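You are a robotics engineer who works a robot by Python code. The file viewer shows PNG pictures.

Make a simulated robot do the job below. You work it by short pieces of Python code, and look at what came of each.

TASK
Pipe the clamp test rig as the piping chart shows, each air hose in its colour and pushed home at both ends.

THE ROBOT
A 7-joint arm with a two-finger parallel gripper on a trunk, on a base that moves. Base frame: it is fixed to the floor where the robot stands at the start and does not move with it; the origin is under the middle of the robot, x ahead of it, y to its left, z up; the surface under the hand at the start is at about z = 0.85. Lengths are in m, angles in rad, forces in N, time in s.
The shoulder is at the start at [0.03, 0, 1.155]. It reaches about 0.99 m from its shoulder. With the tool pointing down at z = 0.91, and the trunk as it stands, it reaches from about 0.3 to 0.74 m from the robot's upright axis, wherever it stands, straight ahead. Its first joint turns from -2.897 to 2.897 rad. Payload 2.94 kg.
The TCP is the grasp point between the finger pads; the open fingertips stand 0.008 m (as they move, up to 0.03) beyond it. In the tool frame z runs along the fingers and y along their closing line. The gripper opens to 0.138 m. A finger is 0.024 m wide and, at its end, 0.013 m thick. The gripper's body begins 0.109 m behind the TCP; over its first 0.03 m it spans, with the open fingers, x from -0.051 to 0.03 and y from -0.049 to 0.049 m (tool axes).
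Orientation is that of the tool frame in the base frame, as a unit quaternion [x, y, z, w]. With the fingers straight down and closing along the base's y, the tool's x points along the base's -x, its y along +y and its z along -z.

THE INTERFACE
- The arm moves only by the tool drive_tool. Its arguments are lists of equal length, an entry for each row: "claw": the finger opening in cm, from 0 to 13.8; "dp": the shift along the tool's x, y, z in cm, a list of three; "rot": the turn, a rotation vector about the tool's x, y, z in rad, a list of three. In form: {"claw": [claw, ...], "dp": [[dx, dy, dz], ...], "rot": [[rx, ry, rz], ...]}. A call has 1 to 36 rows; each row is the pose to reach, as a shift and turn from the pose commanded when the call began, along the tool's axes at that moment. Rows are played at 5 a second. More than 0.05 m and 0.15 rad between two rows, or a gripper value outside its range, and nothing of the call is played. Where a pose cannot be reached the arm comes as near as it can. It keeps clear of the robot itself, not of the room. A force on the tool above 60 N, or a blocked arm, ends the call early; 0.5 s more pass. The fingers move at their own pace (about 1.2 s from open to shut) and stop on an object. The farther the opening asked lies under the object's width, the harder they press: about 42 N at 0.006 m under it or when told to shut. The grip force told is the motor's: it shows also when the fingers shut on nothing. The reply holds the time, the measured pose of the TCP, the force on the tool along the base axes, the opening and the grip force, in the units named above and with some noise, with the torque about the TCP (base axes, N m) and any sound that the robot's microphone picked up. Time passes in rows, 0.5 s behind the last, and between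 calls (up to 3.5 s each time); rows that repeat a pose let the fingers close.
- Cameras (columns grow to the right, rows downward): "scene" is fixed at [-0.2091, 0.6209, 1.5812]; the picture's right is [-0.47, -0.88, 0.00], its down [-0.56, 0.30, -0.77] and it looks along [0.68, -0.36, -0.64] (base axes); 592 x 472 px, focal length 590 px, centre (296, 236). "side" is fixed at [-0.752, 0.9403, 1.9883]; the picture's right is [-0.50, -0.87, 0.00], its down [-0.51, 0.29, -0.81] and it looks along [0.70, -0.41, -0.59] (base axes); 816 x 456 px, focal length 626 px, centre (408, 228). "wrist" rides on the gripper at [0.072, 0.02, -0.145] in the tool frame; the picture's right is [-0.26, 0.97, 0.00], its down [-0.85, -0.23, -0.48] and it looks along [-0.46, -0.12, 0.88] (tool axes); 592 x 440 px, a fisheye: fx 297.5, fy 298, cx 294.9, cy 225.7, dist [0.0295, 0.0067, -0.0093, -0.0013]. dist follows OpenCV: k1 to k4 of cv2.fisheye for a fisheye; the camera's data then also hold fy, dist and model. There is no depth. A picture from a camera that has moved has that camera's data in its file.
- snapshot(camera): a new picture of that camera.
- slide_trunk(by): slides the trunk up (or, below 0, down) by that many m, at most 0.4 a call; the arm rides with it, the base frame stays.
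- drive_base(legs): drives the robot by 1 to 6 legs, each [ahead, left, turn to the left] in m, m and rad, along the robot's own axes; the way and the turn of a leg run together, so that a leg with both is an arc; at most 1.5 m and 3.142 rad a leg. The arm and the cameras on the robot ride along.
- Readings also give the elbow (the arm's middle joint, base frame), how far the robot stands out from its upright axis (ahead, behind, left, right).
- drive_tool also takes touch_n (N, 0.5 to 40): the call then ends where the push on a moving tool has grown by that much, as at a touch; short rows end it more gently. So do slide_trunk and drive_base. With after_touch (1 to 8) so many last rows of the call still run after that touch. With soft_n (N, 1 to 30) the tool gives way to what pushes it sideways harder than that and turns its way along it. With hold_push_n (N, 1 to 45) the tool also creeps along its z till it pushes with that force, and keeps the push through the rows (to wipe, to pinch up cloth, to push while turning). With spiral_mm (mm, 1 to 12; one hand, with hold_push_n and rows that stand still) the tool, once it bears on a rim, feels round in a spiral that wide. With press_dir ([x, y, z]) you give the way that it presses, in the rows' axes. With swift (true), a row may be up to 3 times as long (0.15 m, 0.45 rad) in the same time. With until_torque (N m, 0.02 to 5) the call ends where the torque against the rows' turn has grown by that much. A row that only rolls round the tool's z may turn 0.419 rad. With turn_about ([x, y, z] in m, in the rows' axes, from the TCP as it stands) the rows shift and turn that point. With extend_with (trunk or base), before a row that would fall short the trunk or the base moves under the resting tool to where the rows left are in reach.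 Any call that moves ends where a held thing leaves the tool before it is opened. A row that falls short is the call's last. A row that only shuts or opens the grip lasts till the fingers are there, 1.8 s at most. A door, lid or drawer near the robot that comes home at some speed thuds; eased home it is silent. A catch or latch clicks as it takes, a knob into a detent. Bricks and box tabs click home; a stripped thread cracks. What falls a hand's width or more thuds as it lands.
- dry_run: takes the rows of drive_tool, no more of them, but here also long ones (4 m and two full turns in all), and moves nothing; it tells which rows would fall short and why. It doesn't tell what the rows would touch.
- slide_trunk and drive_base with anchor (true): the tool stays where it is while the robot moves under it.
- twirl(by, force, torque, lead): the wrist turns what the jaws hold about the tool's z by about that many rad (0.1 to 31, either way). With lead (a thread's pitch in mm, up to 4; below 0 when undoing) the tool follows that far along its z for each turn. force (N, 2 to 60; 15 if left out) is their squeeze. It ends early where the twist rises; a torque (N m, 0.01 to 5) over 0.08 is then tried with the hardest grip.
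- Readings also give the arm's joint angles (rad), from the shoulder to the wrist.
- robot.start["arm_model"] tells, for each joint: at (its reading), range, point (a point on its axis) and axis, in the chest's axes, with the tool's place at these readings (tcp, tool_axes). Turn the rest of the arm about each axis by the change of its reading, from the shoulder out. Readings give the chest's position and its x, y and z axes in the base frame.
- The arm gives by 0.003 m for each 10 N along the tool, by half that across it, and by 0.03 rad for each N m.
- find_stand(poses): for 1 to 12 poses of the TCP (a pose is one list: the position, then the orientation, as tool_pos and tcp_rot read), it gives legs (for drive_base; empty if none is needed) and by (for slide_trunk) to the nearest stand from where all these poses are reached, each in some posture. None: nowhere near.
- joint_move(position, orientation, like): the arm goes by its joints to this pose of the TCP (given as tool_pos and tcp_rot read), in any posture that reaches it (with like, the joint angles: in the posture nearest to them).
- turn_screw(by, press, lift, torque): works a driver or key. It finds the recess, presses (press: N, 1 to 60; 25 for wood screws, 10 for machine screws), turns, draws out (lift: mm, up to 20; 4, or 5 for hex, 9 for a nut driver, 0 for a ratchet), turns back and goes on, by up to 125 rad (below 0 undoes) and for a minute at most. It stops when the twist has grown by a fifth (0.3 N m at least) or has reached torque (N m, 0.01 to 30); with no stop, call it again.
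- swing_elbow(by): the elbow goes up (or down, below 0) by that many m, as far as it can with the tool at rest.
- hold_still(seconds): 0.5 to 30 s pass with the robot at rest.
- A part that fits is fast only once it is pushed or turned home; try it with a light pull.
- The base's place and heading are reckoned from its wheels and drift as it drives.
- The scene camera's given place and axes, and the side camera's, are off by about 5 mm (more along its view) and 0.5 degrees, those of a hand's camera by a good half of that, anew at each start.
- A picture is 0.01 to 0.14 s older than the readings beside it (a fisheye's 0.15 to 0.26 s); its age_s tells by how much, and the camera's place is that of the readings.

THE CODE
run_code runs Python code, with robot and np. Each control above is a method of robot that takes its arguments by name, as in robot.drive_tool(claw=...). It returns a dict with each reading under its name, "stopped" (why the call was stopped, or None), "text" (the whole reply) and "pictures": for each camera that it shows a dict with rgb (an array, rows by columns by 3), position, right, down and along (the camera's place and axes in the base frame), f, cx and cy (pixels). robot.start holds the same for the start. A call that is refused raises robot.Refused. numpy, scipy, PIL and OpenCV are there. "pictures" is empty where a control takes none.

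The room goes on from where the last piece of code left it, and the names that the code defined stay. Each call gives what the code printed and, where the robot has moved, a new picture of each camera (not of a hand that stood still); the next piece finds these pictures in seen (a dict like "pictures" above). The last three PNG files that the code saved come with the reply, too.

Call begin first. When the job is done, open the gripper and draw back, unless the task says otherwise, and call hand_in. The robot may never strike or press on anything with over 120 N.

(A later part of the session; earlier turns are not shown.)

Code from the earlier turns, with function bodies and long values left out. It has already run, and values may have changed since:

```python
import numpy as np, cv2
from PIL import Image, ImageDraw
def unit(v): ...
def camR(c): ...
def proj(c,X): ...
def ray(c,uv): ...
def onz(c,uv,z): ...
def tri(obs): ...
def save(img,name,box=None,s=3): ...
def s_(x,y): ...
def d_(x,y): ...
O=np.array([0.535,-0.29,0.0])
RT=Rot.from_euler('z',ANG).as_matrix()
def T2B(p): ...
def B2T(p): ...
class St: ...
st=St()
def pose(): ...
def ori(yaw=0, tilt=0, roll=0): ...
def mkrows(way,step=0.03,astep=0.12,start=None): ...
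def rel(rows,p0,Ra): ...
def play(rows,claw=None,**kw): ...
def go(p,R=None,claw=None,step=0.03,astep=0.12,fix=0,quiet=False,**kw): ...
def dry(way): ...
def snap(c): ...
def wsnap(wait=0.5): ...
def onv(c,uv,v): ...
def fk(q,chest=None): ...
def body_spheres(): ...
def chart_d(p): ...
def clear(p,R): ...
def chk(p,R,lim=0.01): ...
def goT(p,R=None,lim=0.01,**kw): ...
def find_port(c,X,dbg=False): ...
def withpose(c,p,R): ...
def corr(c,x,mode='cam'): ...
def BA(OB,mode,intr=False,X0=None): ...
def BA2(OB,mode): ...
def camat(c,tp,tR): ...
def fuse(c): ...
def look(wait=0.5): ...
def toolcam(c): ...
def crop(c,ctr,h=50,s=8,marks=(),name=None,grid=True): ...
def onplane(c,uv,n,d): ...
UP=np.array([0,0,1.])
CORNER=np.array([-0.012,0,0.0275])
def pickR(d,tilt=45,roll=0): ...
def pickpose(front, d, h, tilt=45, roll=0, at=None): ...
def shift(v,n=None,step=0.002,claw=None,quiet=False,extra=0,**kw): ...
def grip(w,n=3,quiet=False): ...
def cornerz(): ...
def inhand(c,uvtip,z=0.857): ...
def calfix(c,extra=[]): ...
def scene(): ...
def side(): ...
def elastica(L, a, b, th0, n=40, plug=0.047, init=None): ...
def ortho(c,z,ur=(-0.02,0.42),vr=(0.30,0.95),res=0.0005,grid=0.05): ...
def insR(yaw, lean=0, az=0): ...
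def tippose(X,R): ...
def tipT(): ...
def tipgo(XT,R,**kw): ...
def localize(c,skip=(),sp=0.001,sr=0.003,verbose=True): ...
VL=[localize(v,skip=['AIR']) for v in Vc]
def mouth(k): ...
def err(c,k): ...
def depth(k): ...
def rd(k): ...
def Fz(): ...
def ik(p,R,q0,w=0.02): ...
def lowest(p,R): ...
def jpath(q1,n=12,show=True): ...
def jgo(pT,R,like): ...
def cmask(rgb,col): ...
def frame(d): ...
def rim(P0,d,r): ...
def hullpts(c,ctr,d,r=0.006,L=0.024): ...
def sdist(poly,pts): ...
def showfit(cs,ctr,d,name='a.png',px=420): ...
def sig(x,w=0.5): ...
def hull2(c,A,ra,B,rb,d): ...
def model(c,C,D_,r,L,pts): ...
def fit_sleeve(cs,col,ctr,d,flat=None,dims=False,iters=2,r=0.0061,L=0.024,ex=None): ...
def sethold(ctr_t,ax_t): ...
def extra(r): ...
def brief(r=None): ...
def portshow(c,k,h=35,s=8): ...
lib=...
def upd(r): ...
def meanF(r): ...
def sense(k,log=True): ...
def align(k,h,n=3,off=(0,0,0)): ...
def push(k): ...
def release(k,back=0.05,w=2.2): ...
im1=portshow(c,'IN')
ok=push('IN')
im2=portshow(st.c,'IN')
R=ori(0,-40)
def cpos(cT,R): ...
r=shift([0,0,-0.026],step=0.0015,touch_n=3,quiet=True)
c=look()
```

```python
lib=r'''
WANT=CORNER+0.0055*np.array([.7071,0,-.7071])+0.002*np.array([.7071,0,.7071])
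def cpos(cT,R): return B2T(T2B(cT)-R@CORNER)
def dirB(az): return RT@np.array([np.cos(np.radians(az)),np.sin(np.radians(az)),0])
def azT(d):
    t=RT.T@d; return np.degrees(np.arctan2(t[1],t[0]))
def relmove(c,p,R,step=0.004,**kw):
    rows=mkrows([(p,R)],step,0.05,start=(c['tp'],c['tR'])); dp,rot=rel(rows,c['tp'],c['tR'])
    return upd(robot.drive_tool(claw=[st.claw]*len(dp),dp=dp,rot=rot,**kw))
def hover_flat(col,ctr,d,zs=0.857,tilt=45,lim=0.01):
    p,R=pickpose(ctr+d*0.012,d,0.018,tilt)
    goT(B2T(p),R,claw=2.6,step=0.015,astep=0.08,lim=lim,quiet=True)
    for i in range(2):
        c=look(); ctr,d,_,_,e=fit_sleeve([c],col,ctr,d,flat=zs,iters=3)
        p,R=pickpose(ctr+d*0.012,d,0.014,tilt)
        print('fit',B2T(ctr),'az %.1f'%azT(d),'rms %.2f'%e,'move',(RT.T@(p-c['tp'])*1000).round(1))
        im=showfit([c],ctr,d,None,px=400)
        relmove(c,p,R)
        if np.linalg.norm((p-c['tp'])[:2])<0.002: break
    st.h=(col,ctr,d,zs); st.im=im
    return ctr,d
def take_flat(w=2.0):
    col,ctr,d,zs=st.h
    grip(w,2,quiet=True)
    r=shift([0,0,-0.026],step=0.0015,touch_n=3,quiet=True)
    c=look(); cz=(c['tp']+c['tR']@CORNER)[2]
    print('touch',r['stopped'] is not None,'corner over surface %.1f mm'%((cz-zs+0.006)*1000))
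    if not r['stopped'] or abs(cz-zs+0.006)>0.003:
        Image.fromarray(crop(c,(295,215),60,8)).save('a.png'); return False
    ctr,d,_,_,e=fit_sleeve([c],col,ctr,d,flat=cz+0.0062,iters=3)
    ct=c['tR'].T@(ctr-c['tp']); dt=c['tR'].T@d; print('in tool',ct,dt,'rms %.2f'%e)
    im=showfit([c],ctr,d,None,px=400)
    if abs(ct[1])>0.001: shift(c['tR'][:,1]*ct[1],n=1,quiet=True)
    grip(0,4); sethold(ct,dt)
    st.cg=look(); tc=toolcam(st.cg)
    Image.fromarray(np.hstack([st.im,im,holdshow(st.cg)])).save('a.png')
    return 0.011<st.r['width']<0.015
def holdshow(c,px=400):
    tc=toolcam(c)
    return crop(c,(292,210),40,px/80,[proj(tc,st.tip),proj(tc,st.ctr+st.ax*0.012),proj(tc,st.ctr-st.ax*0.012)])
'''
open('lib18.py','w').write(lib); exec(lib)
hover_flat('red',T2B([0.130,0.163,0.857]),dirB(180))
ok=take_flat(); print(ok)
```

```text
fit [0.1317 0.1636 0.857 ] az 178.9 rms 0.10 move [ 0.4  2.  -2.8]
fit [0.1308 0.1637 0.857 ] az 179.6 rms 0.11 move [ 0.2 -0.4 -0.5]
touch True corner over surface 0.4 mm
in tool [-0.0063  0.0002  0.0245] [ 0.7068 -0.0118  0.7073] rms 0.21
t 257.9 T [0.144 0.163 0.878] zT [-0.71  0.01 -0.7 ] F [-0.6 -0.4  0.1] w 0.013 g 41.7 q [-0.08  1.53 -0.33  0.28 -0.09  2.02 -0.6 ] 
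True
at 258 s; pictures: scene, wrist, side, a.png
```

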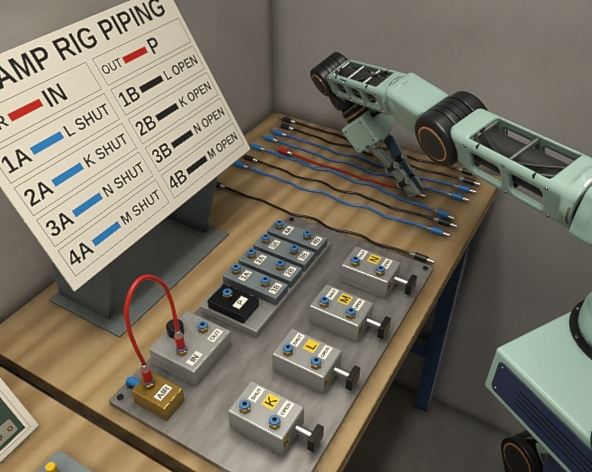

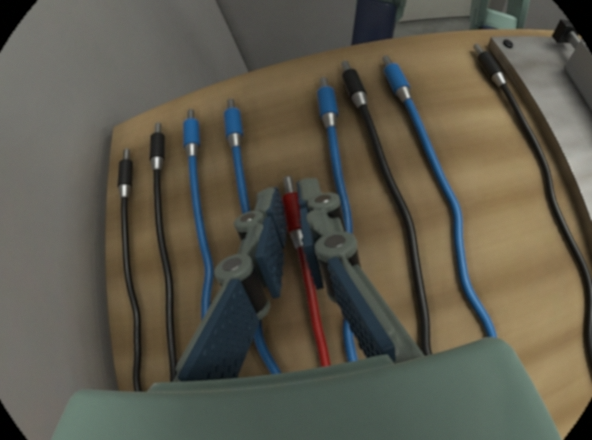

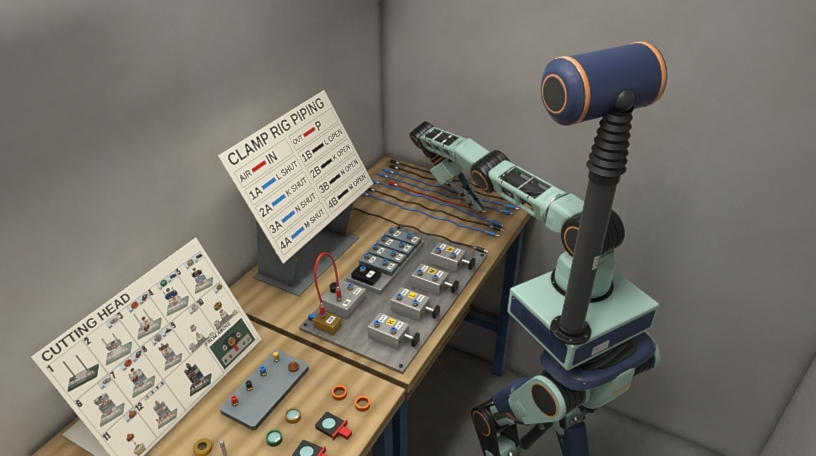

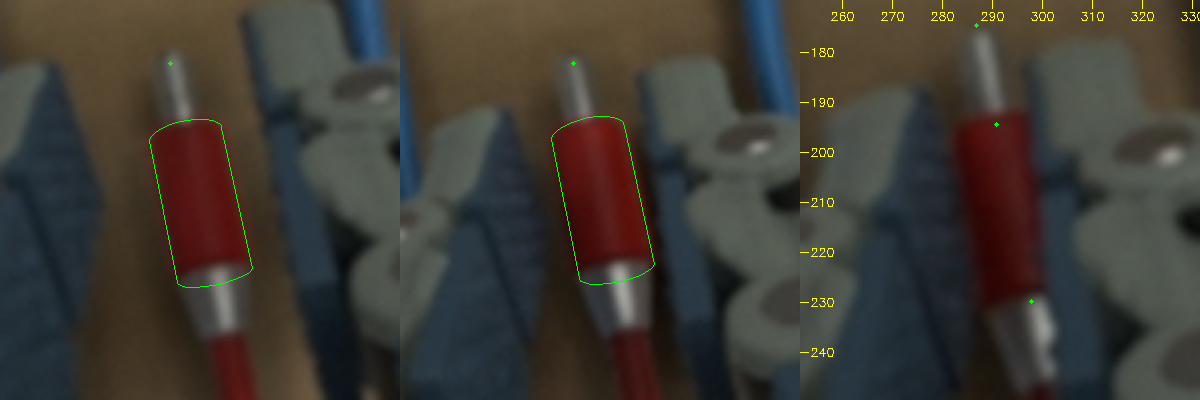

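```python
p0=B2T(pose()[0])
goT(p0+[0,0.003,0.04],ori(0,-38),step=0.008,astep=0.04)
goT([0.16,0.19,1.06],ori(0,-10),step=0.015,astep=0.05)
goT([0.17,0.22,1.14],ori(30,10),step=0.015,astep=0.05)
tipgo([0.17,0.40,1.11],insR(90,15,90),step=0.015,astep=0.05)
tipgo([0.17,0.68,1.10],insR(90,15,90),step=0.012,astep=0.05)
c=look(2.5); sc=scene()
print(st.r['chest position'],st.r['chest axes'])
```

```text
t 260.0 T [0.144 0.167 0.919] zT [-0.61  0.   -0.79] F [-0.5  0.8 -0.9] w 0.013 g 41.3 q [-0.13  1.21 -0.31  0.76 -0.07  1.74 -0.6 ] 
t 262.5 T [0.16 0.19 1.06] zT [-0.18 -0.   -0.98] F [ 0.1 -0.8  0.5] w 0.013 g 41.7 q [-0.12  0.65 -0.25  1.25  0.04  1.4  -0.65] 
t 265.6 T [0.17  0.221 1.139] zT [ 0.15  0.08 -0.99] F [-0.1 -0.4 -0.7] w 0.013 g 41.9 q [ 0.04  0.38 -0.09  1.42  0.2   1.27 -1.24] 
t 270.7 T [0.169 0.389 1.155] zT [ 0.    0.5  -0.86] F [ 0.1  0.2 -0.9] w 0.013 g 41.3 q [ 0.08  0.4   0.15  1.45  0.4   1.55 -2.12] 
t 275.8 T [0.17  0.67  1.143] zT [-0.    0.5  -0.87] F [-0.2 -0.3 -1.2] w 0.013 g 42.1 q [-0.29  0.24  0.37  1.73  0.47  1.18 -1.66] 
[0.0006, -0.0004, 1.1354] [[1.0, 0.0, 0.0], [0.0, 1.0, 0.0], [0.0, 0.0, 1.0]]
at 278 s; pictures: scene, wrist, side
```

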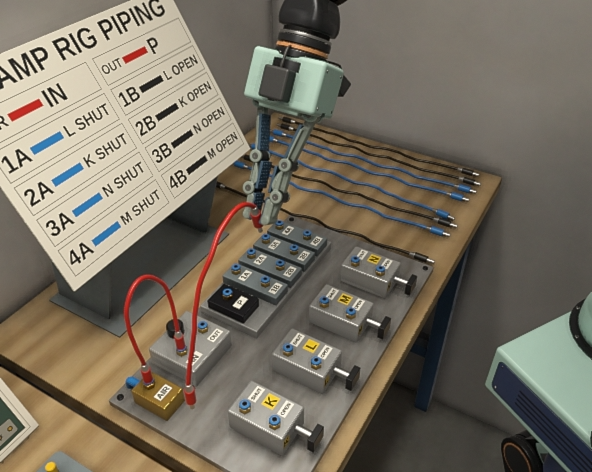

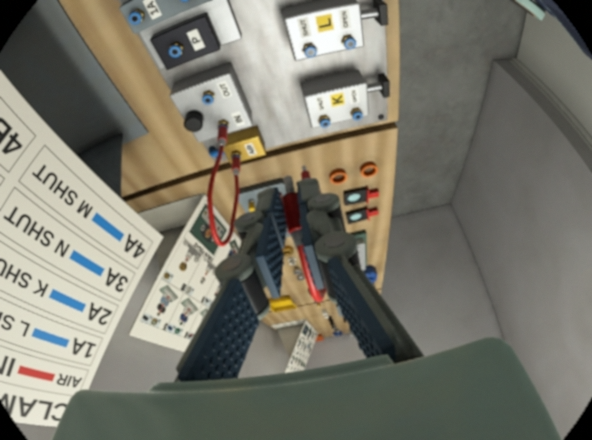

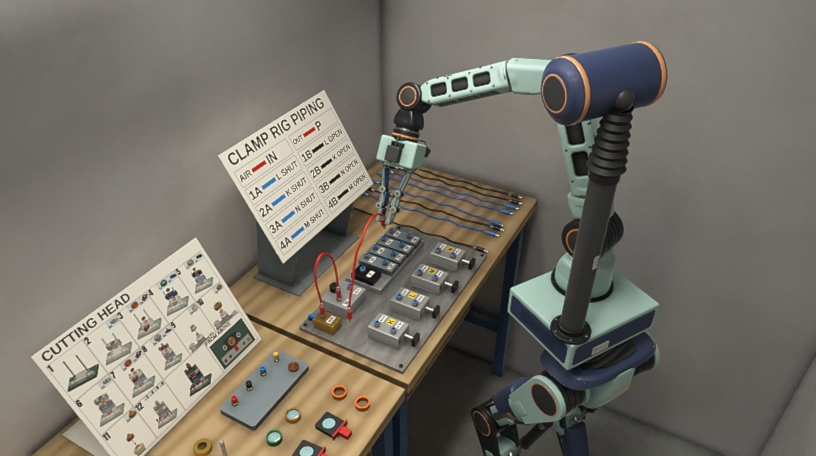

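```python
print(st.r['robot x, y, heading'],st.r['trunk travel left (down, up)'])
c=localize(c,sp=0.003,sr=0.006)
X,e=tri([(c,(306,175)),(sc,(191,396))]); print(B2T(X),e,B2T(X)-tipT())
```

```text
[0.0016, -0.0008, -0.003] [-0.355, 0.098]
loc [-1.1 -1.4  0.6] [ 1.9 -0.7 -1.8] Ko:0.1 Ks:0.1 1A:0.1 P:0.1 OUT:0.2
[0.1682 0.8489 0.9566] [0.7, 0.8] [-0.002   0.1686 -0.1425]
at 278 s; pictures: none, as the robot has not moved
```

```python
R=insR(90,15,90); t0=tipT()
tipgo(t0+[0.003,-0.013,-0.03],R,step=0.005,quiet=True); upd(robot.hold_still(seconds=1.5))
tipgo(t0+[0.003,-0.013,-0.075],R,step=0.005,quiet=True)
tipgo([0.22,0.65,0.985],insR(90,8,100),step=0.005,astep=0.03,quiet=True)
tipgo(B2T(mouth('P'))+[0,0,0.02],insR(90),step=0.005,astep=0.03)
c=localize(look(1)); sc=scene()
Image.fromarray(np.hstack([portshow(c,'P',50,6),holdshow(c,600)])).save('a.png')
```

```text
t 290.3 T [0.267 0.62  0.971] zT [ 0.01  0.71 -0.71] F [ 0.5 -0.4  0. ] w 0.013 g 42.1 q [-0.14  0.78  0.37  1.56  0.62  1.03 -2.07] 
loc [-0.7 -1.4  0.5] [ 1.  -0.6 -0.9] Mo:0.1 Ms:0.1 Lo:0.3 Ls:0.2 2A:0.2 1B:0.4 P:0.2
at 291 s; pictures: scene, wrist, side, a.png
```

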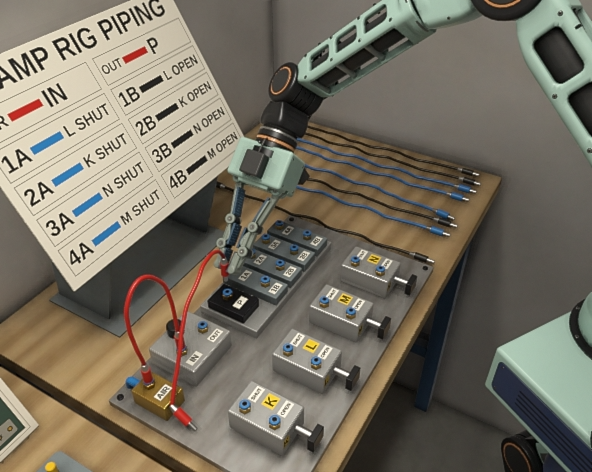

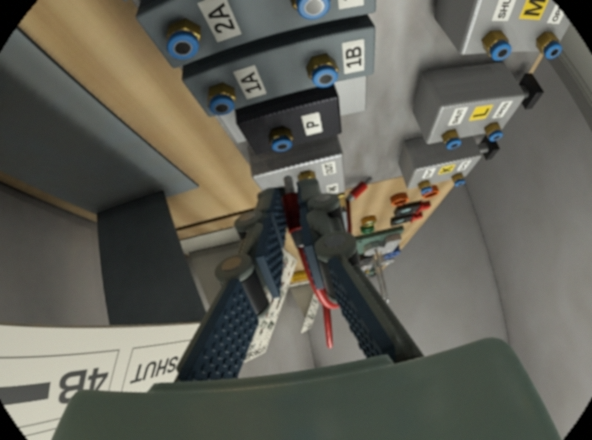

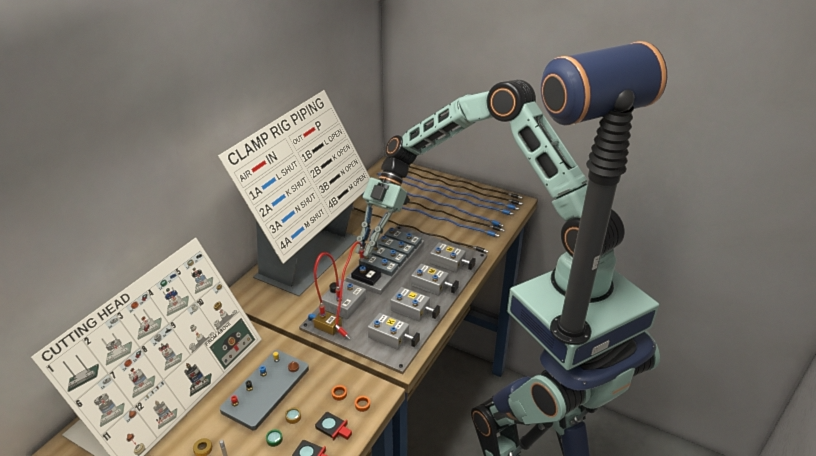

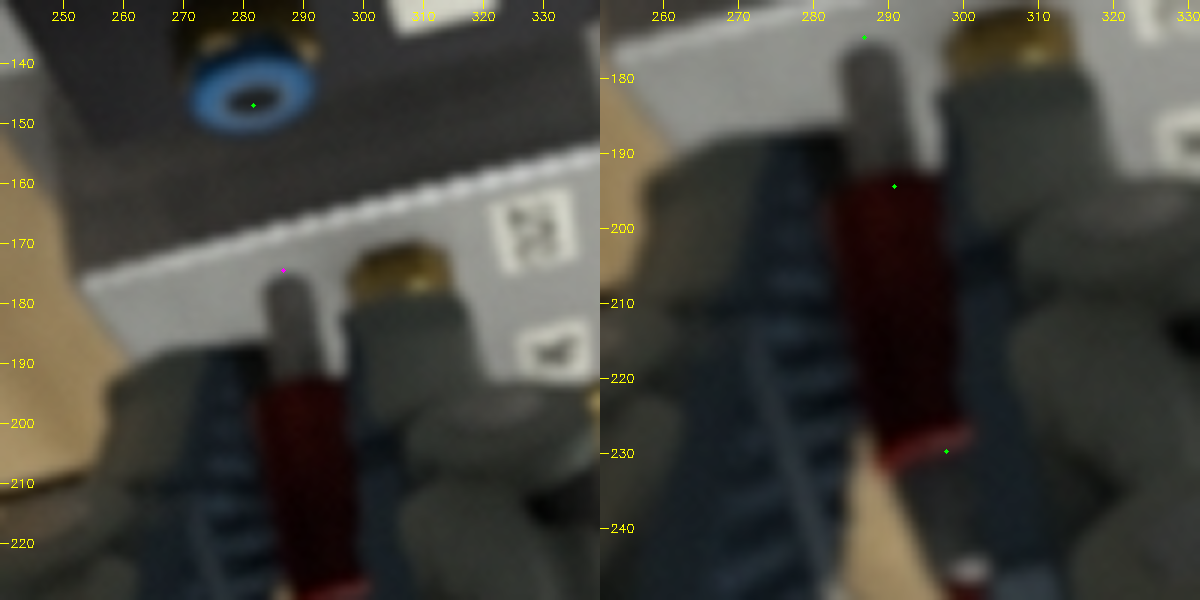

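```python
lib=r'''
def insert(k,fw=0.0007,back=0.05):
    z=RT.T@pose()[1][:,2]; f=unit([z[0],z[1],0])
    c=align(k,0.005,off=f*fw); im1=portshow(c,k,30,7)
    ok=push(k); im2=portshow(st.c,k,30,7); ims=[im1,im2]
    if ok:
        c=release(k,back); ims.append(crop(c,proj(c,mouth(k)+[0,0,0.01]),30,7))
    Image.fromarray(np.hstack(ims)).save('a.png')
    return ok
'''
open('lib19.py','w').write(lib); exec(lib)
insert('P')
```

```text
align [ 0.  -1.2 16.9] axis [ 0.005  0.002 -1.   ] ['Mo', 'Ms', 'Lo', 'Ls', '2A', '1B', 'P']
align [-0.3 -0.3 -0.2] axis [ 0.005  0.001 -1.   ] ['Mo', 'Ms', 'Lo', 'Ls', '2A', '1B']
  d(-0.1 1.5 -2.6) F(-0.2 -0.3 -0.4);  d(-0.4 1.1 -3.1) F(-0.1 0.2 1.2);  d(-0.7 0.3 -3.5) F(-0.2 -1.3 3.1);  d(-0.3 -0.1 -5.2) F(-0.4 -2.9 2.1);  d(0.3 -0.8 -6.9) F(1.4 -1.4 4.5);  d(-0.1 0.2 -9.6) F(0.9 -0.9 4.0);  d(0.7 0.1 -10.2) F(0.2 -0.7 5.6);  d(-0.0 -0.5 -11.0) F(0.5 -0.8 7.9);  d(-0.1 -0.3 -10.8) F(0.5 -1.7 10.6);  d(-0.5 -0.3 -12.2) F(-0.8 -0.4 13.7);  d(-0.2 -0.4 -13.4) F(-1.1 -0.3 15.8);   SOUND 309.0 heard: snap
  d(0.3 0.3 -16.2) F(0.2 -1.3 12.9);  d(0.2 -0.3 -16.1) F(-1.0 -0.8 15.8);  d(-0.2 0.3 -17.1) F(-1.8 -0.6 19.9);  d(-0.0 0.2 -16.9) F(-0.0 0.5 24.4);
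snapped True depth -16.9
  d(0.1 -0.0 -16.5) F(2.5 0.4 1.8);  d(-0.8 0.1 -16.9) F(-0.7 0.9 -2.8);  d(0.1 0.2 -16.3) F(0.7 2.6 -7.5);
pull -7.46 depth -16.3 OK
t 321.0 T [0.267 0.583 0.968] zT [ 0.    0.71 -0.71] F [-0.9  0.1  0.1] w 0.0211 g 0.1 q [-0.09  0.81  0.36  1.52  0.58  1.08 -2.09]
at 321 s; pictures: scene, wrist, side, a.png
```

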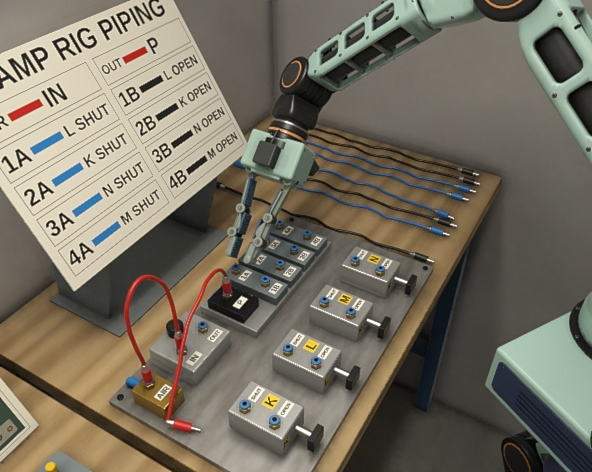

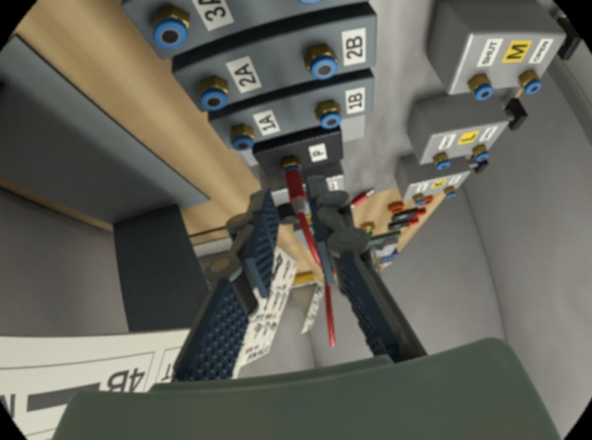

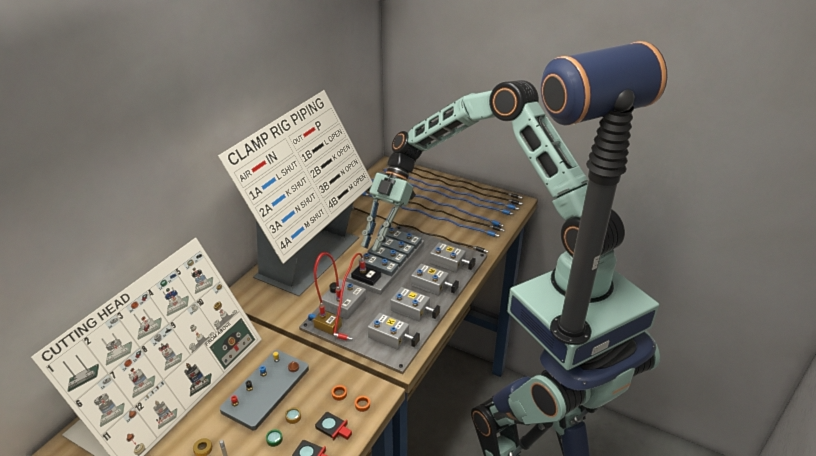

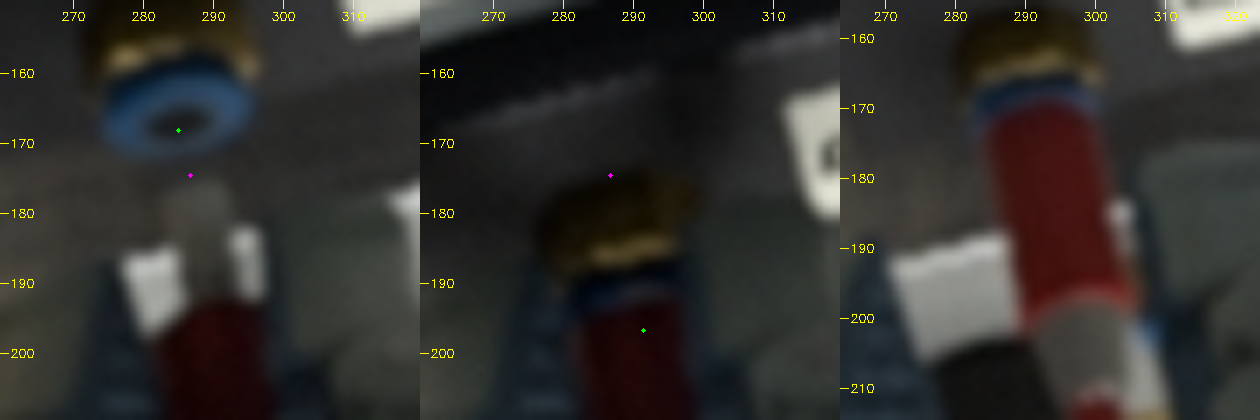

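```python
goT([0.20,0.56,1.05],ori(70,25),quiet=True)
goT([0.15,0.72,1.08],ori(20,0),quiet=True)
goT([0.16,0.84,1.0],ori(0,-5))
c=localize(look()); sc=scene()
Image.fromarray(ortho(c,0.867,ur=(0.03,0.32),vr=(0.62,0.92),res=0.0003,grid=0.02)).save('a.png')
```

```text
t 326.5 T [0.16  0.838 1.002] zT [-0.09 -0.   -1.  ] F [0.6 0.4 0.1] w 0.0214 g 0.0 q [-1.09  0.64  0.11  1.41 -0.02  1.16  0.64] 
loc [-0.1 -0.   0.6] [ 0.4  3.7 -0.2] Mo:0.1 Ms:0.3 Lo:0.1 Ls:0.2 Ko:0.1 Ks:0.1 4B:0.3 3B:0.3 3A:0.3 2B:0.2 2A:0.5 1B:0.2 1A:0.2
at 327 s; pictures: scene, wrist, side, a.png
```

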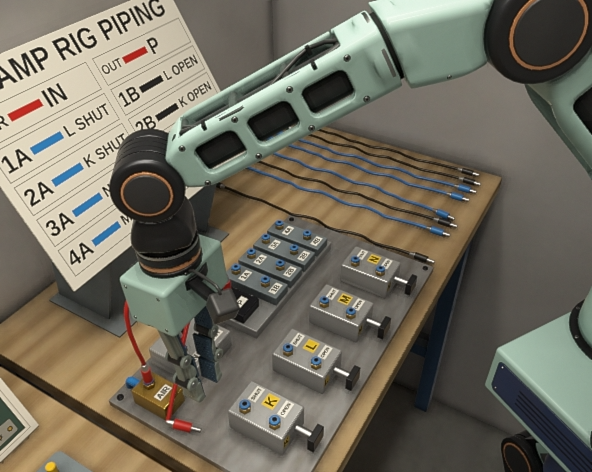

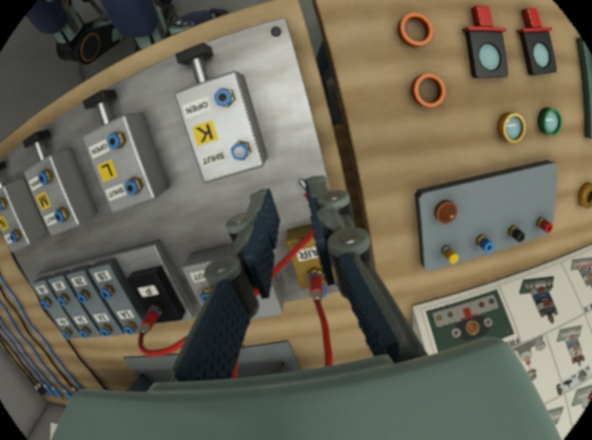

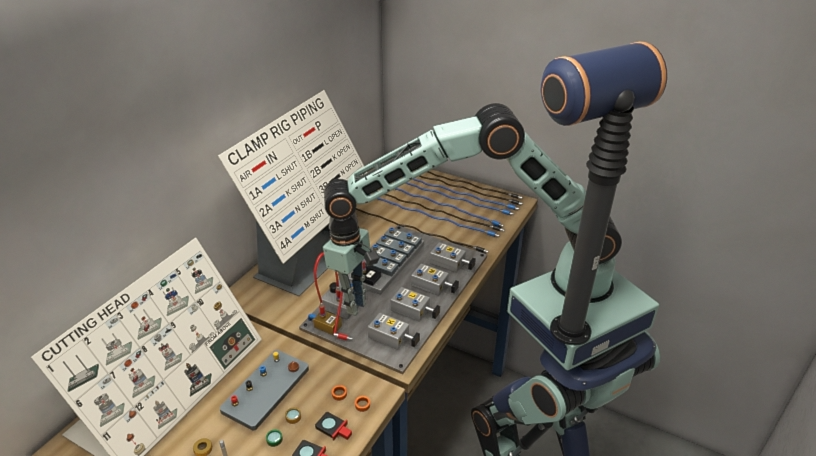

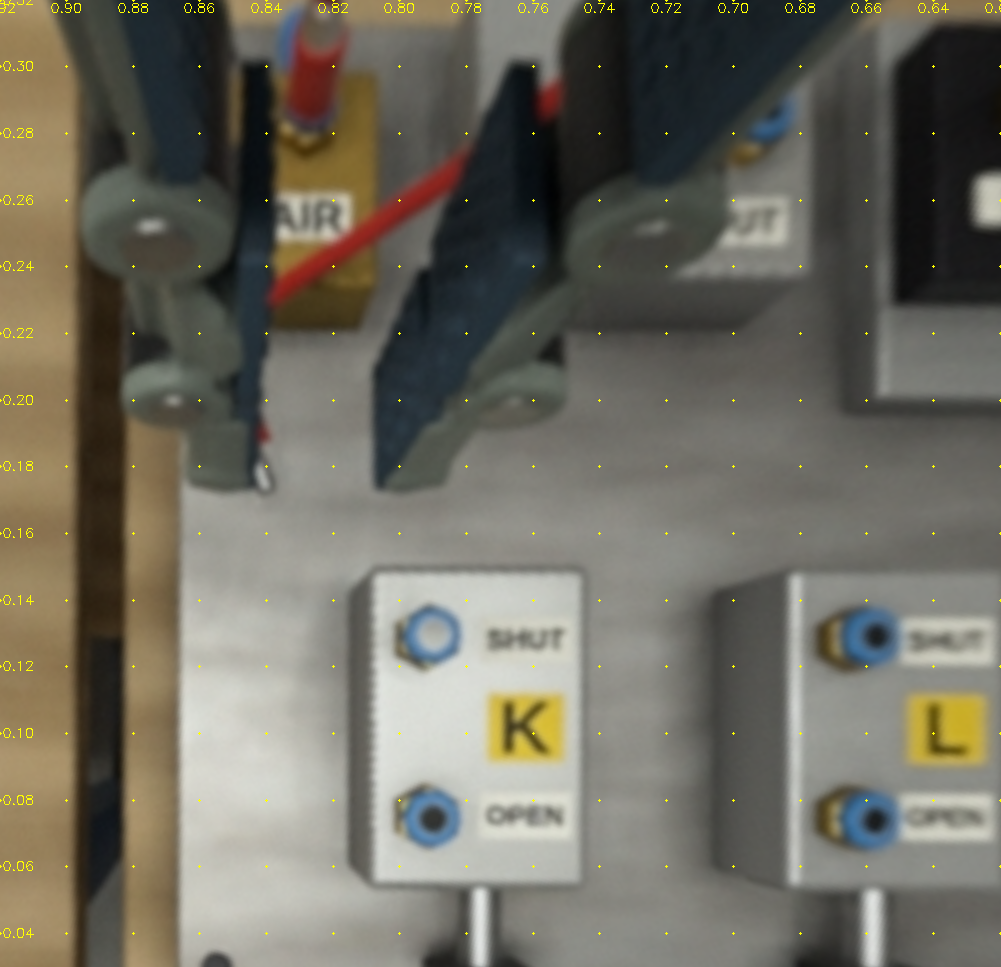

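```python
goT([0.16,0.865,0.97],ori(10,0),claw=3.0,quiet=True); ca=localize(look())
goT([0.15,0.88,0.98],ori(0,22),quiet=True); cb=localize(look())
ctr,d,_,_,e=fit_sleeve([ca,cb],'red',T2B([0.197,0.847,0.868]),dirB(197),iters=4); print(B2T(ctr),RT.T@d,azT(d),e)
showfit([ca,cb],ctr,d,px=500);
```

```text
loc [-0.9  0.3  1.1] [0.1 2.7 0.6] Lo:0.1 Ls:0.2 Ko:0.1 Ks:0.0 3A:0.1 2B:0.3 2A:0.2 1B:0.2 1A:0.3 OUT:0.1
loc [-1.2  0.   1. ] [-0.1  1.4 -1. ] Lo:0.0 Ls:0.4 Ko:0.1 Ks:0.0 3B:0.1 2B:0.1 1B:0.1
[0.196  0.8491 0.8718] [-0.8671 -0.3795 -0.3227] -156.3605507796245 0.14308666634169037
at 330 s; pictures: scene, wrist, side, a.png
```

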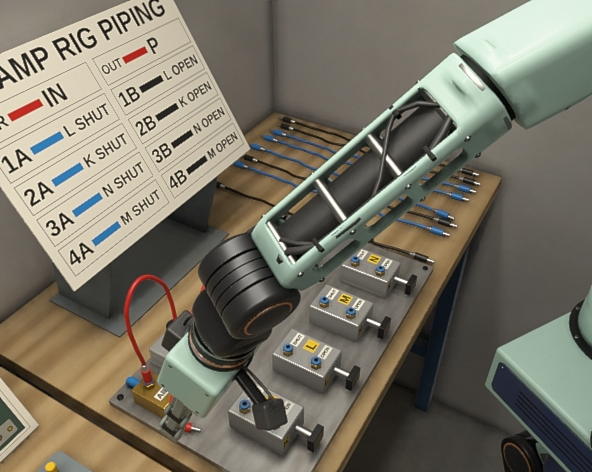

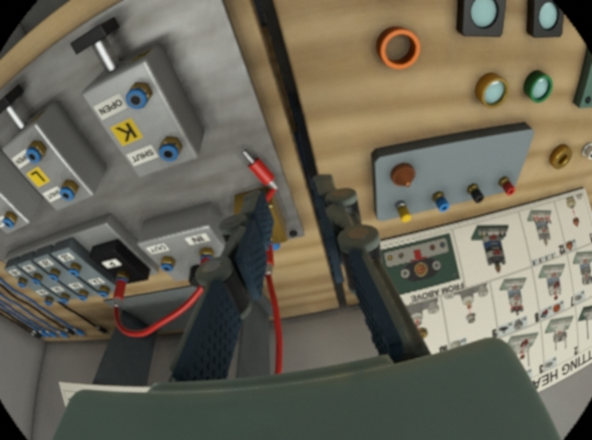

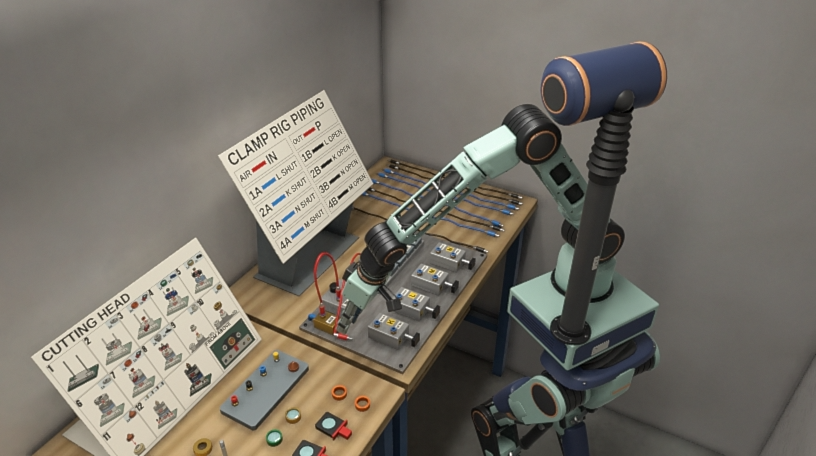

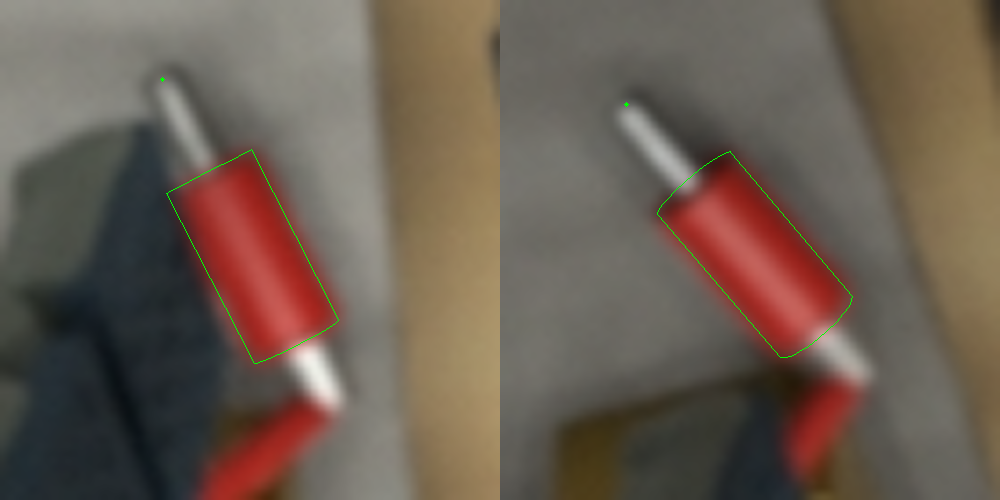

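```python
lib=r'''
def want(t):
    t=np.radians(t); ax=np.array([np.sin(t),0,np.cos(t)]); up=np.array([np.cos(t),0,-np.sin(t)])
    return ax,up
def hover3(col,ctr,d,views,ang=45,h=0.028,w=2.2,depth=0.0055,lim=0.01):
    p,R=pickpose(ctr+d*0.012,d,-depth,ang)
    goT(B2T(p-R[:,2]*h),R,step=0.01,astep=0.06,claw=w+0.3,quiet=True,lim=lim)
    c=localize(look(),verbose=False)
    ctr,d,_,_,e=fit_sleeve(views+[c],col,ctr,d); print(B2T(ctr),RT.T@d,'rms %.2f'%e)
    p,R=pickpose(ctr+d*0.012,d,-depth,ang)
    st.im=showfit([c],ctr,d,None,px=400)
    relmove(c,p-R[:,2]*h,R); grip(w,2,quiet=True)
    st.h=(col,ctr,d,h,views+[c])
    return ctr,d
def down3():
    col,ctr,d,h,views=st.h
    r=shift(pose()[1][:,2]*h,step=0.002,touch_n=3)
    c=localize(look(),verbose=False); st.cd=c
    print('in tool',c['tR'].T@(ctr-c['tp']),c['tR'].T@d)
    Image.fromarray(np.hstack([st.im,showfit([c],ctr,d,None,px=400)])).save('a.png')
    return not r['stopped']
'''
open('lib20.py','w').write(lib); exec(lib)
goT([0.17,0.85,0.98],ori(24,-10),quiet=True)
ctr,d=hover3('red',ctr,d,[ca,cb],ang=48,w=2.0)
down3()
```

```text
[0.1965 0.849  0.8711] [-0.862  -0.3819 -0.3334] rms 0.13
t 338.4 T [0.195 0.85  0.907] zT [-0.39 -0.18 -0.9 ] F [-0.2  0.   0.6] w 0.0198 g 0.1 q [-1.11  1.24  0.09  0.58 -0.01  1.76  0.2 ] 
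in tool [-0.0174 -0.0005  0.0324] [ 0.7064 -0.0022  0.7078]
at 339 s; pictures: scene, wrist, side, a.png
```

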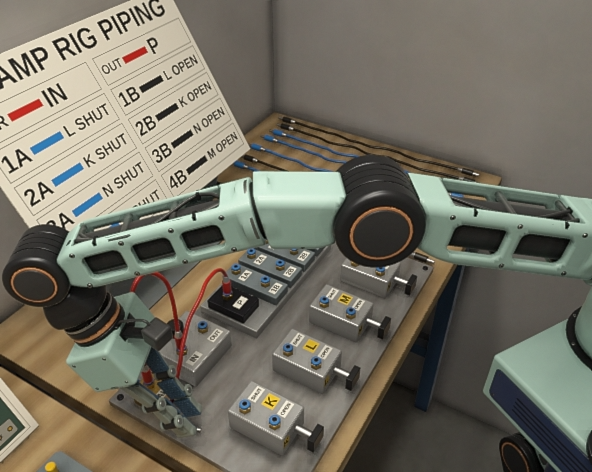

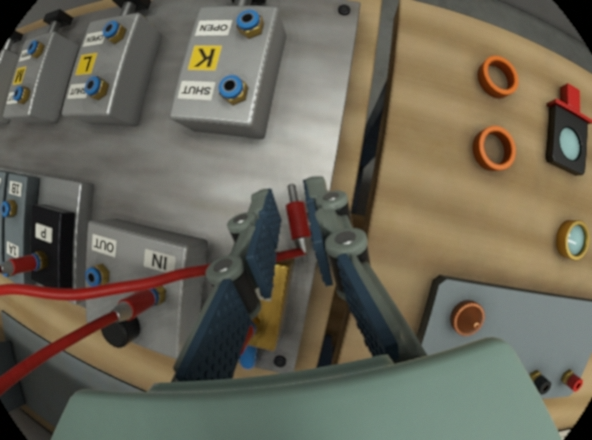

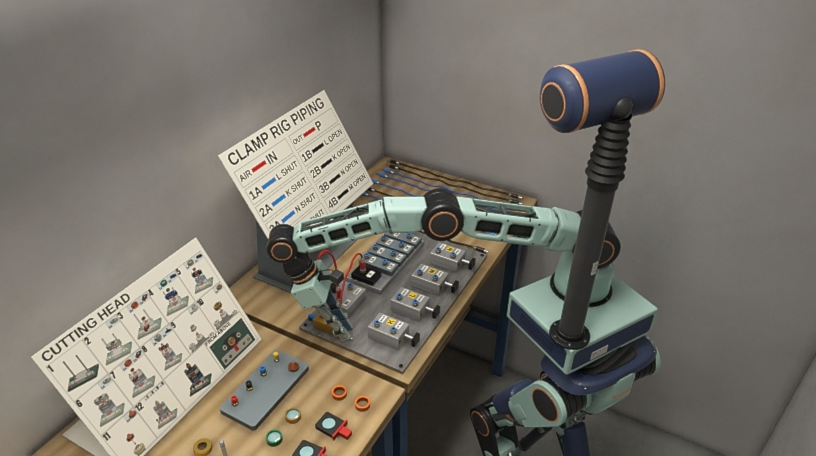

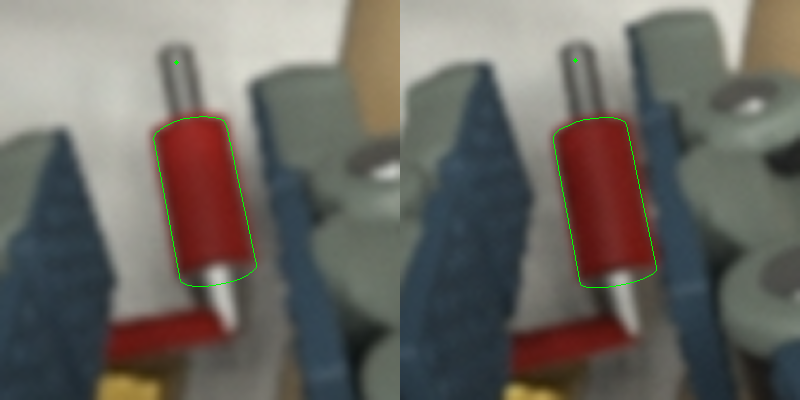

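```python
r=upd(robot.hold_still(seconds=2)); print(r['text'])
c=localize(look())
print('in tool',c['tR'].T@(ctr-c['tp']),c['tR'].T@d)
p,R=pickpose(ctr+d*0.012,d,-0.0055,48); print(B2T(p),RT.T@R[:,2],B2T(c['tp']),RT.T@c['tR'][:,2])
dry([(p,R)])
print([B2T(x) for x in fk(r['joint angles'])[2]])
```

```text
t: 340.9
tool_pos: [0.2598, 0.5371, 0.9073]
tcp_rot: [-0.451, 0.865, -0.103, -0.194]
contact_force: [0.0, -0.3, -0.1]
mean force: [-0.11, 0.14, 0.11]
torque: [-0.04, -0.03, 0.02]
width: 0.0198
grasp_force: 0.1
joint angles: [-1.107, 1.241, 0.093, 0.579, -0.007, 1.759, 0.195]
elbow: [0.1844, 0.3154, 1.2039]
trunk travel left (down, up): [-0.341, 0.113]
robot x, y, heading: [0.0016, -0.0008, -0.003]
stands out: [0.38, 0.283, 0.69, 0.283]
chest position: [-0.0006, -0.0008, 1.1208]
chest axes: [[1.0, 0.0, 0.0], [0.0, 1.0, 0.0], [0.0, 0.0, 1.0]]
loc [-0. -0.  1.] [-1.8  3.1 -0.7] Mo:0.1 Ms:0.2 Lo:0.2 Ls:0.5 Ks:0.0 OUT:0.3
in tool [-0.0175 -0.0005  0.0324] [ 0.7064 -0.0021  0.7078]
[0.2023 0.8516 0.8964] [-0.4366 -0.1935 -0.8786] [0.1947 0.8489 0.9078] [-0.3943 -0.176  -0.902 ]
would fall short: row 1 (row 1: the arm is stretched; short by 0.005 m and 0.017 rad; no clear posture reaches the last pose from here; it does with the base 0.071 m ahead and 0.071 to the left; it does with the tool turned by [0.209, -0.157, 0.0] rad about the base axes; with extend_with the robot looks for a place from which the rows are in reach)
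[array([-0.2818,  0.5098,  0.9808]), array([-0.2818,  0.5098,  1.1208]), array([-0.1953,  0.5641,  1.1558]), array([0.0144, 0.6995, 1.2052]), array([0.1118, 0.7643, 1.2108]), array([0.3006, 0.8971, 1.1526]), array([0.2732, 0.8848, 1.0894])]
at 341 s; pictures: scene, wrist, side
```

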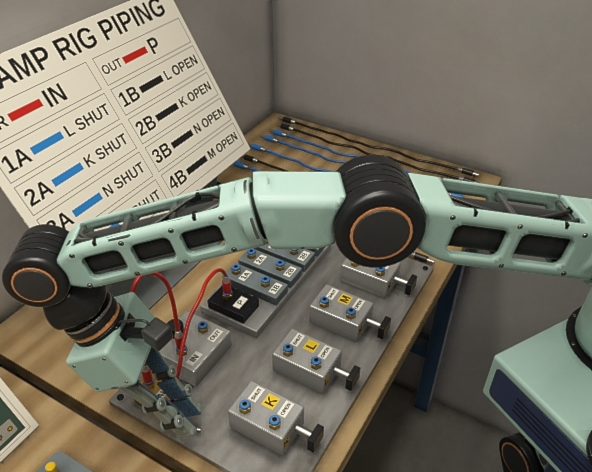

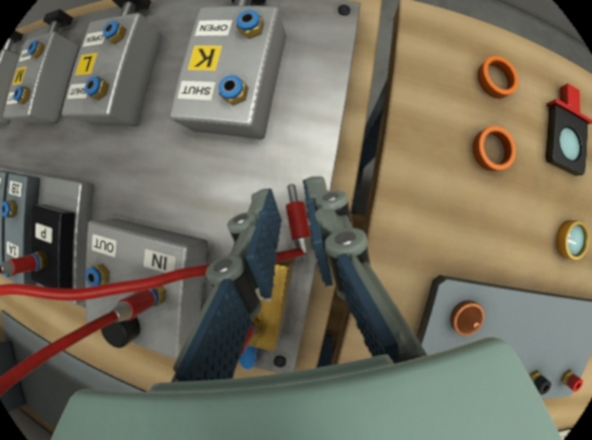

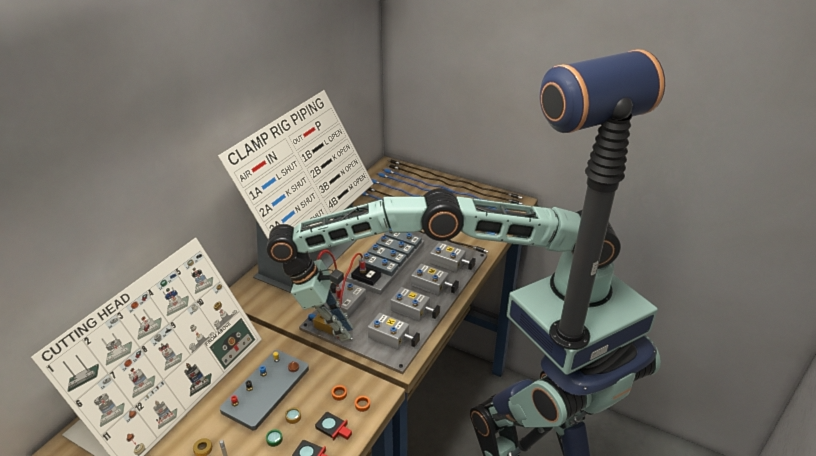

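```python
goT([0.15,0.83,0.99],ori(15,-5),step=0.01)
lib=r'''
def patch(c,XT,half,res=0.0004):
    g=np.arange(-half,half+1)*res; A,B=np.meshgrid(g,g,indexing='ij')
    X=O+(np.array(XT)+np.stack([A.ravel(),B.ravel(),0*A.ravel()],1))@RT.T
    uv=proj(c,X).astype(np.float32).reshape(A.shape+(2,))
    H,Wd=c['rgb'].shape[:2]
    if uv.min()<2 or uv[...,0].max()>Wd-3 or uv[...,1].max()>H-3: return None
    return cv2.remap(c['rgb'],uv[...,0],uv[...,1],cv2.INTER_CUBIC).astype(np.float32)
def match(c,XT,tpl,m=8,res=0.0004):
    v=unit(c['position']-T2B(XT))
    if v[2]<0.3 or (T2B(XT)-c['position'])@c['along']<0.03: return None
    p=patch(c,XT,tpl.shape[0]//2+m)
    if p is None: return None
    s=cv2.matchTemplate(p,tpl,cv2.TM_CCOEFF_NORMED); i,j=np.unravel_index(s.argmax(),s.shape)
    if i in(0,2*m) or j in(0,2*m): return None
    di=0.5*(s[i-1,j]-s[i+1,j])/(s[i-1,j]-2*s[i,j]+s[i+1,j]); dj=0.5*(s[i,j-1]-s[i,j+1])/(s[i,j-1]-2*s[i,j]+s[i,j+1])
    return proj(c,T2B(np.array(XT)+[(i+di-m)*res,(j+dj-m)*res,0])),float(s[i,j])
'''
open('lib21.py','w').write(lib); exec(lib)
L0={'K':([0.101,0.774,0.901],3,32),'L':([0.101,0.664,0.901],3,32),'M':([0.101,0.554,0.901],4,32),'N':([0.101,0.444,0.901],4,32),
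'lAIR':([0.241,0.830,0.893],3,28),'lIN':([0.237,0.765,0.897],3,26),'lOUT':([0.237,0.716,0.897],3,26),'lP':([0.242,0.640,0.897],4,28),
'l1B':([0.211,0.585,0.897],1,22),'l2B':([0.211,0.539,0.897],5,22),'l3B':([0.211,0.493,0.897],5,22),'l4B':([0.211,0.447,0.897],5,22),
's1':([0.027,0.379,0.8625],4,20),'s2':([0.027,0.853,0.8625],2,20),'s3':([0.293,0.379,0.8625],5,20)}
LM={};ims=[]
for k,(X,i,h) in L0.items():
    X=np.array(X)
    for it in range(2):
        tpl=patch(VL[i],X,h); ob=[(VL[i],proj(VL[i],T2B(X)))]
        for j,v in enumerate(VL):
            if j in(i,7,8,10,11): continue
            f=match(v,X,tpl,m=12)
            if f and f[1]>0.8: ob.append((v,f[0]))
        Xn,e=tri(ob); X=B2T(Xn)
    LM[k]=(X,patch(VL[i],X,h)); print(k,X,len(ob),max(e)); ims.append(cv2.resize(np.clip(LM[k][1],0,255).astype(np.uint8),(100,100)))
Image.fromarray(np.hstack(ims)).save('a.png')
```

```text
t 343.9 T [0.151 0.83  0.989] zT [-0.08 -0.03 -1.  ] F [-0.9  0.3  0.1] w 0.0198 g 0.0 q [-1.13  0.61  0.06  1.45 -0.    1.16  0.38] 
K [0.1008 0.7741 0.9024] 5 0.4
L [0.1009 0.6649 0.9025] 7 0.2
M [0.1007 0.5538 0.9025] 8 0.2
N [0.1007 0.4443 0.903 ] 6 0.3
lAIR [0.2418 0.8305 0.8924] 7 0.4
Traceback (most recent call last):
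  File "code55", line 33, in <module>
    f=match(v,X,tpl,m=12)
AttributeError: 'NoneType' object has no attribute 'shape'
at 344 s; pictures: scene, wrist, side
```

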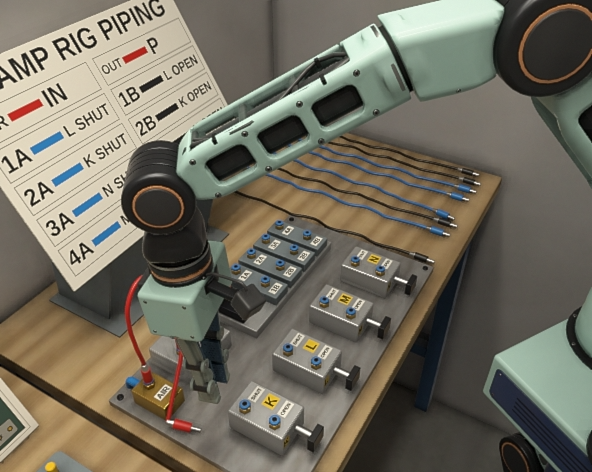

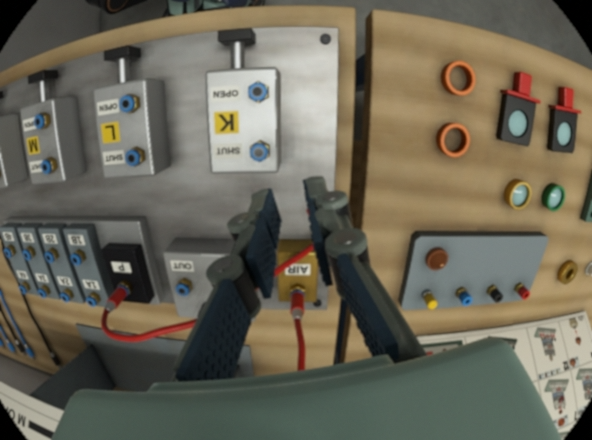

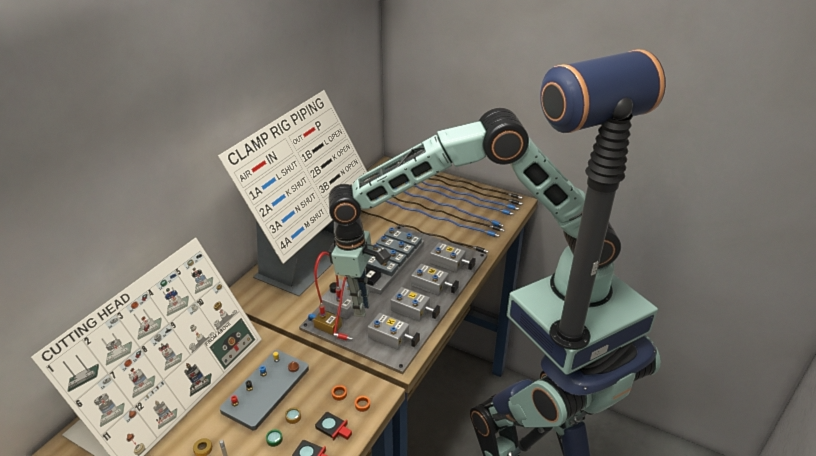

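```python
L0['lIN']=([0.237,0.765,0.897],2,26); L0['lOUT']=([0.237,0.716,0.897],2,26)
LM={};ims=[]
for k,(X,i,h) in L0.items():
    X=np.array(X)
    try:
        for it in range(2):
            tpl=patch(VL[i],X,h); ob=[(VL[i],proj(VL[i],T2B(X)))]
            for j,v in enumerate(VL):
                if j in(i,7,8,10,11): continue
                f=match(v,X,tpl,m=12)
                if f and f[1]>0.8: ob.append((v,f[0]))
            assert len(ob)>1
            Xn,e=tri(ob); X=B2T(Xn)
    except Exception as ex_: print(k,'failed'); continue
    LM[k]=(X,patch(VL[i],X,h)); print(k,X,len(ob),max(e)); ims.append(cv2.resize(np.clip(LM[k][1],0,255).astype(np.uint8),(100,100)))
Image.fromarray(np.hstack(ims)).save('a.png')
```

```text
K [0.1008 0.7741 0.9024] 5 0.4
L [0.1009 0.6649 0.9025] 7 0.2
M [0.1007 0.5538 0.9025] 8 0.2
N [0.1007 0.4443 0.903 ] 6 0.3
lAIR [0.2418 0.8305 0.8924] 7 0.4
lIN [0.2367 0.7651 0.8984] 5 0.4
lOUT [0.2362 0.7162 0.8984] 6 0.2
lP [0.241  0.6392 0.8987] 8 0.2
l1B [0.2104 0.5845 0.8986] 6 0.2
l2B [0.2109 0.5389 0.8987] 6 0.4
l3B [0.2109 0.4927 0.8988] 6 0.4
l4B [0.2107 0.4467 0.8989] 6 0.3
s1 [0.0269 0.3788 0.8633] 6 0.4
s2 [0.0276 0.8524 0.8633] 5 0.3
s3 [0.2944 0.3778 0.8624] 5 0.8
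at 344 s; pictures: a.png
```

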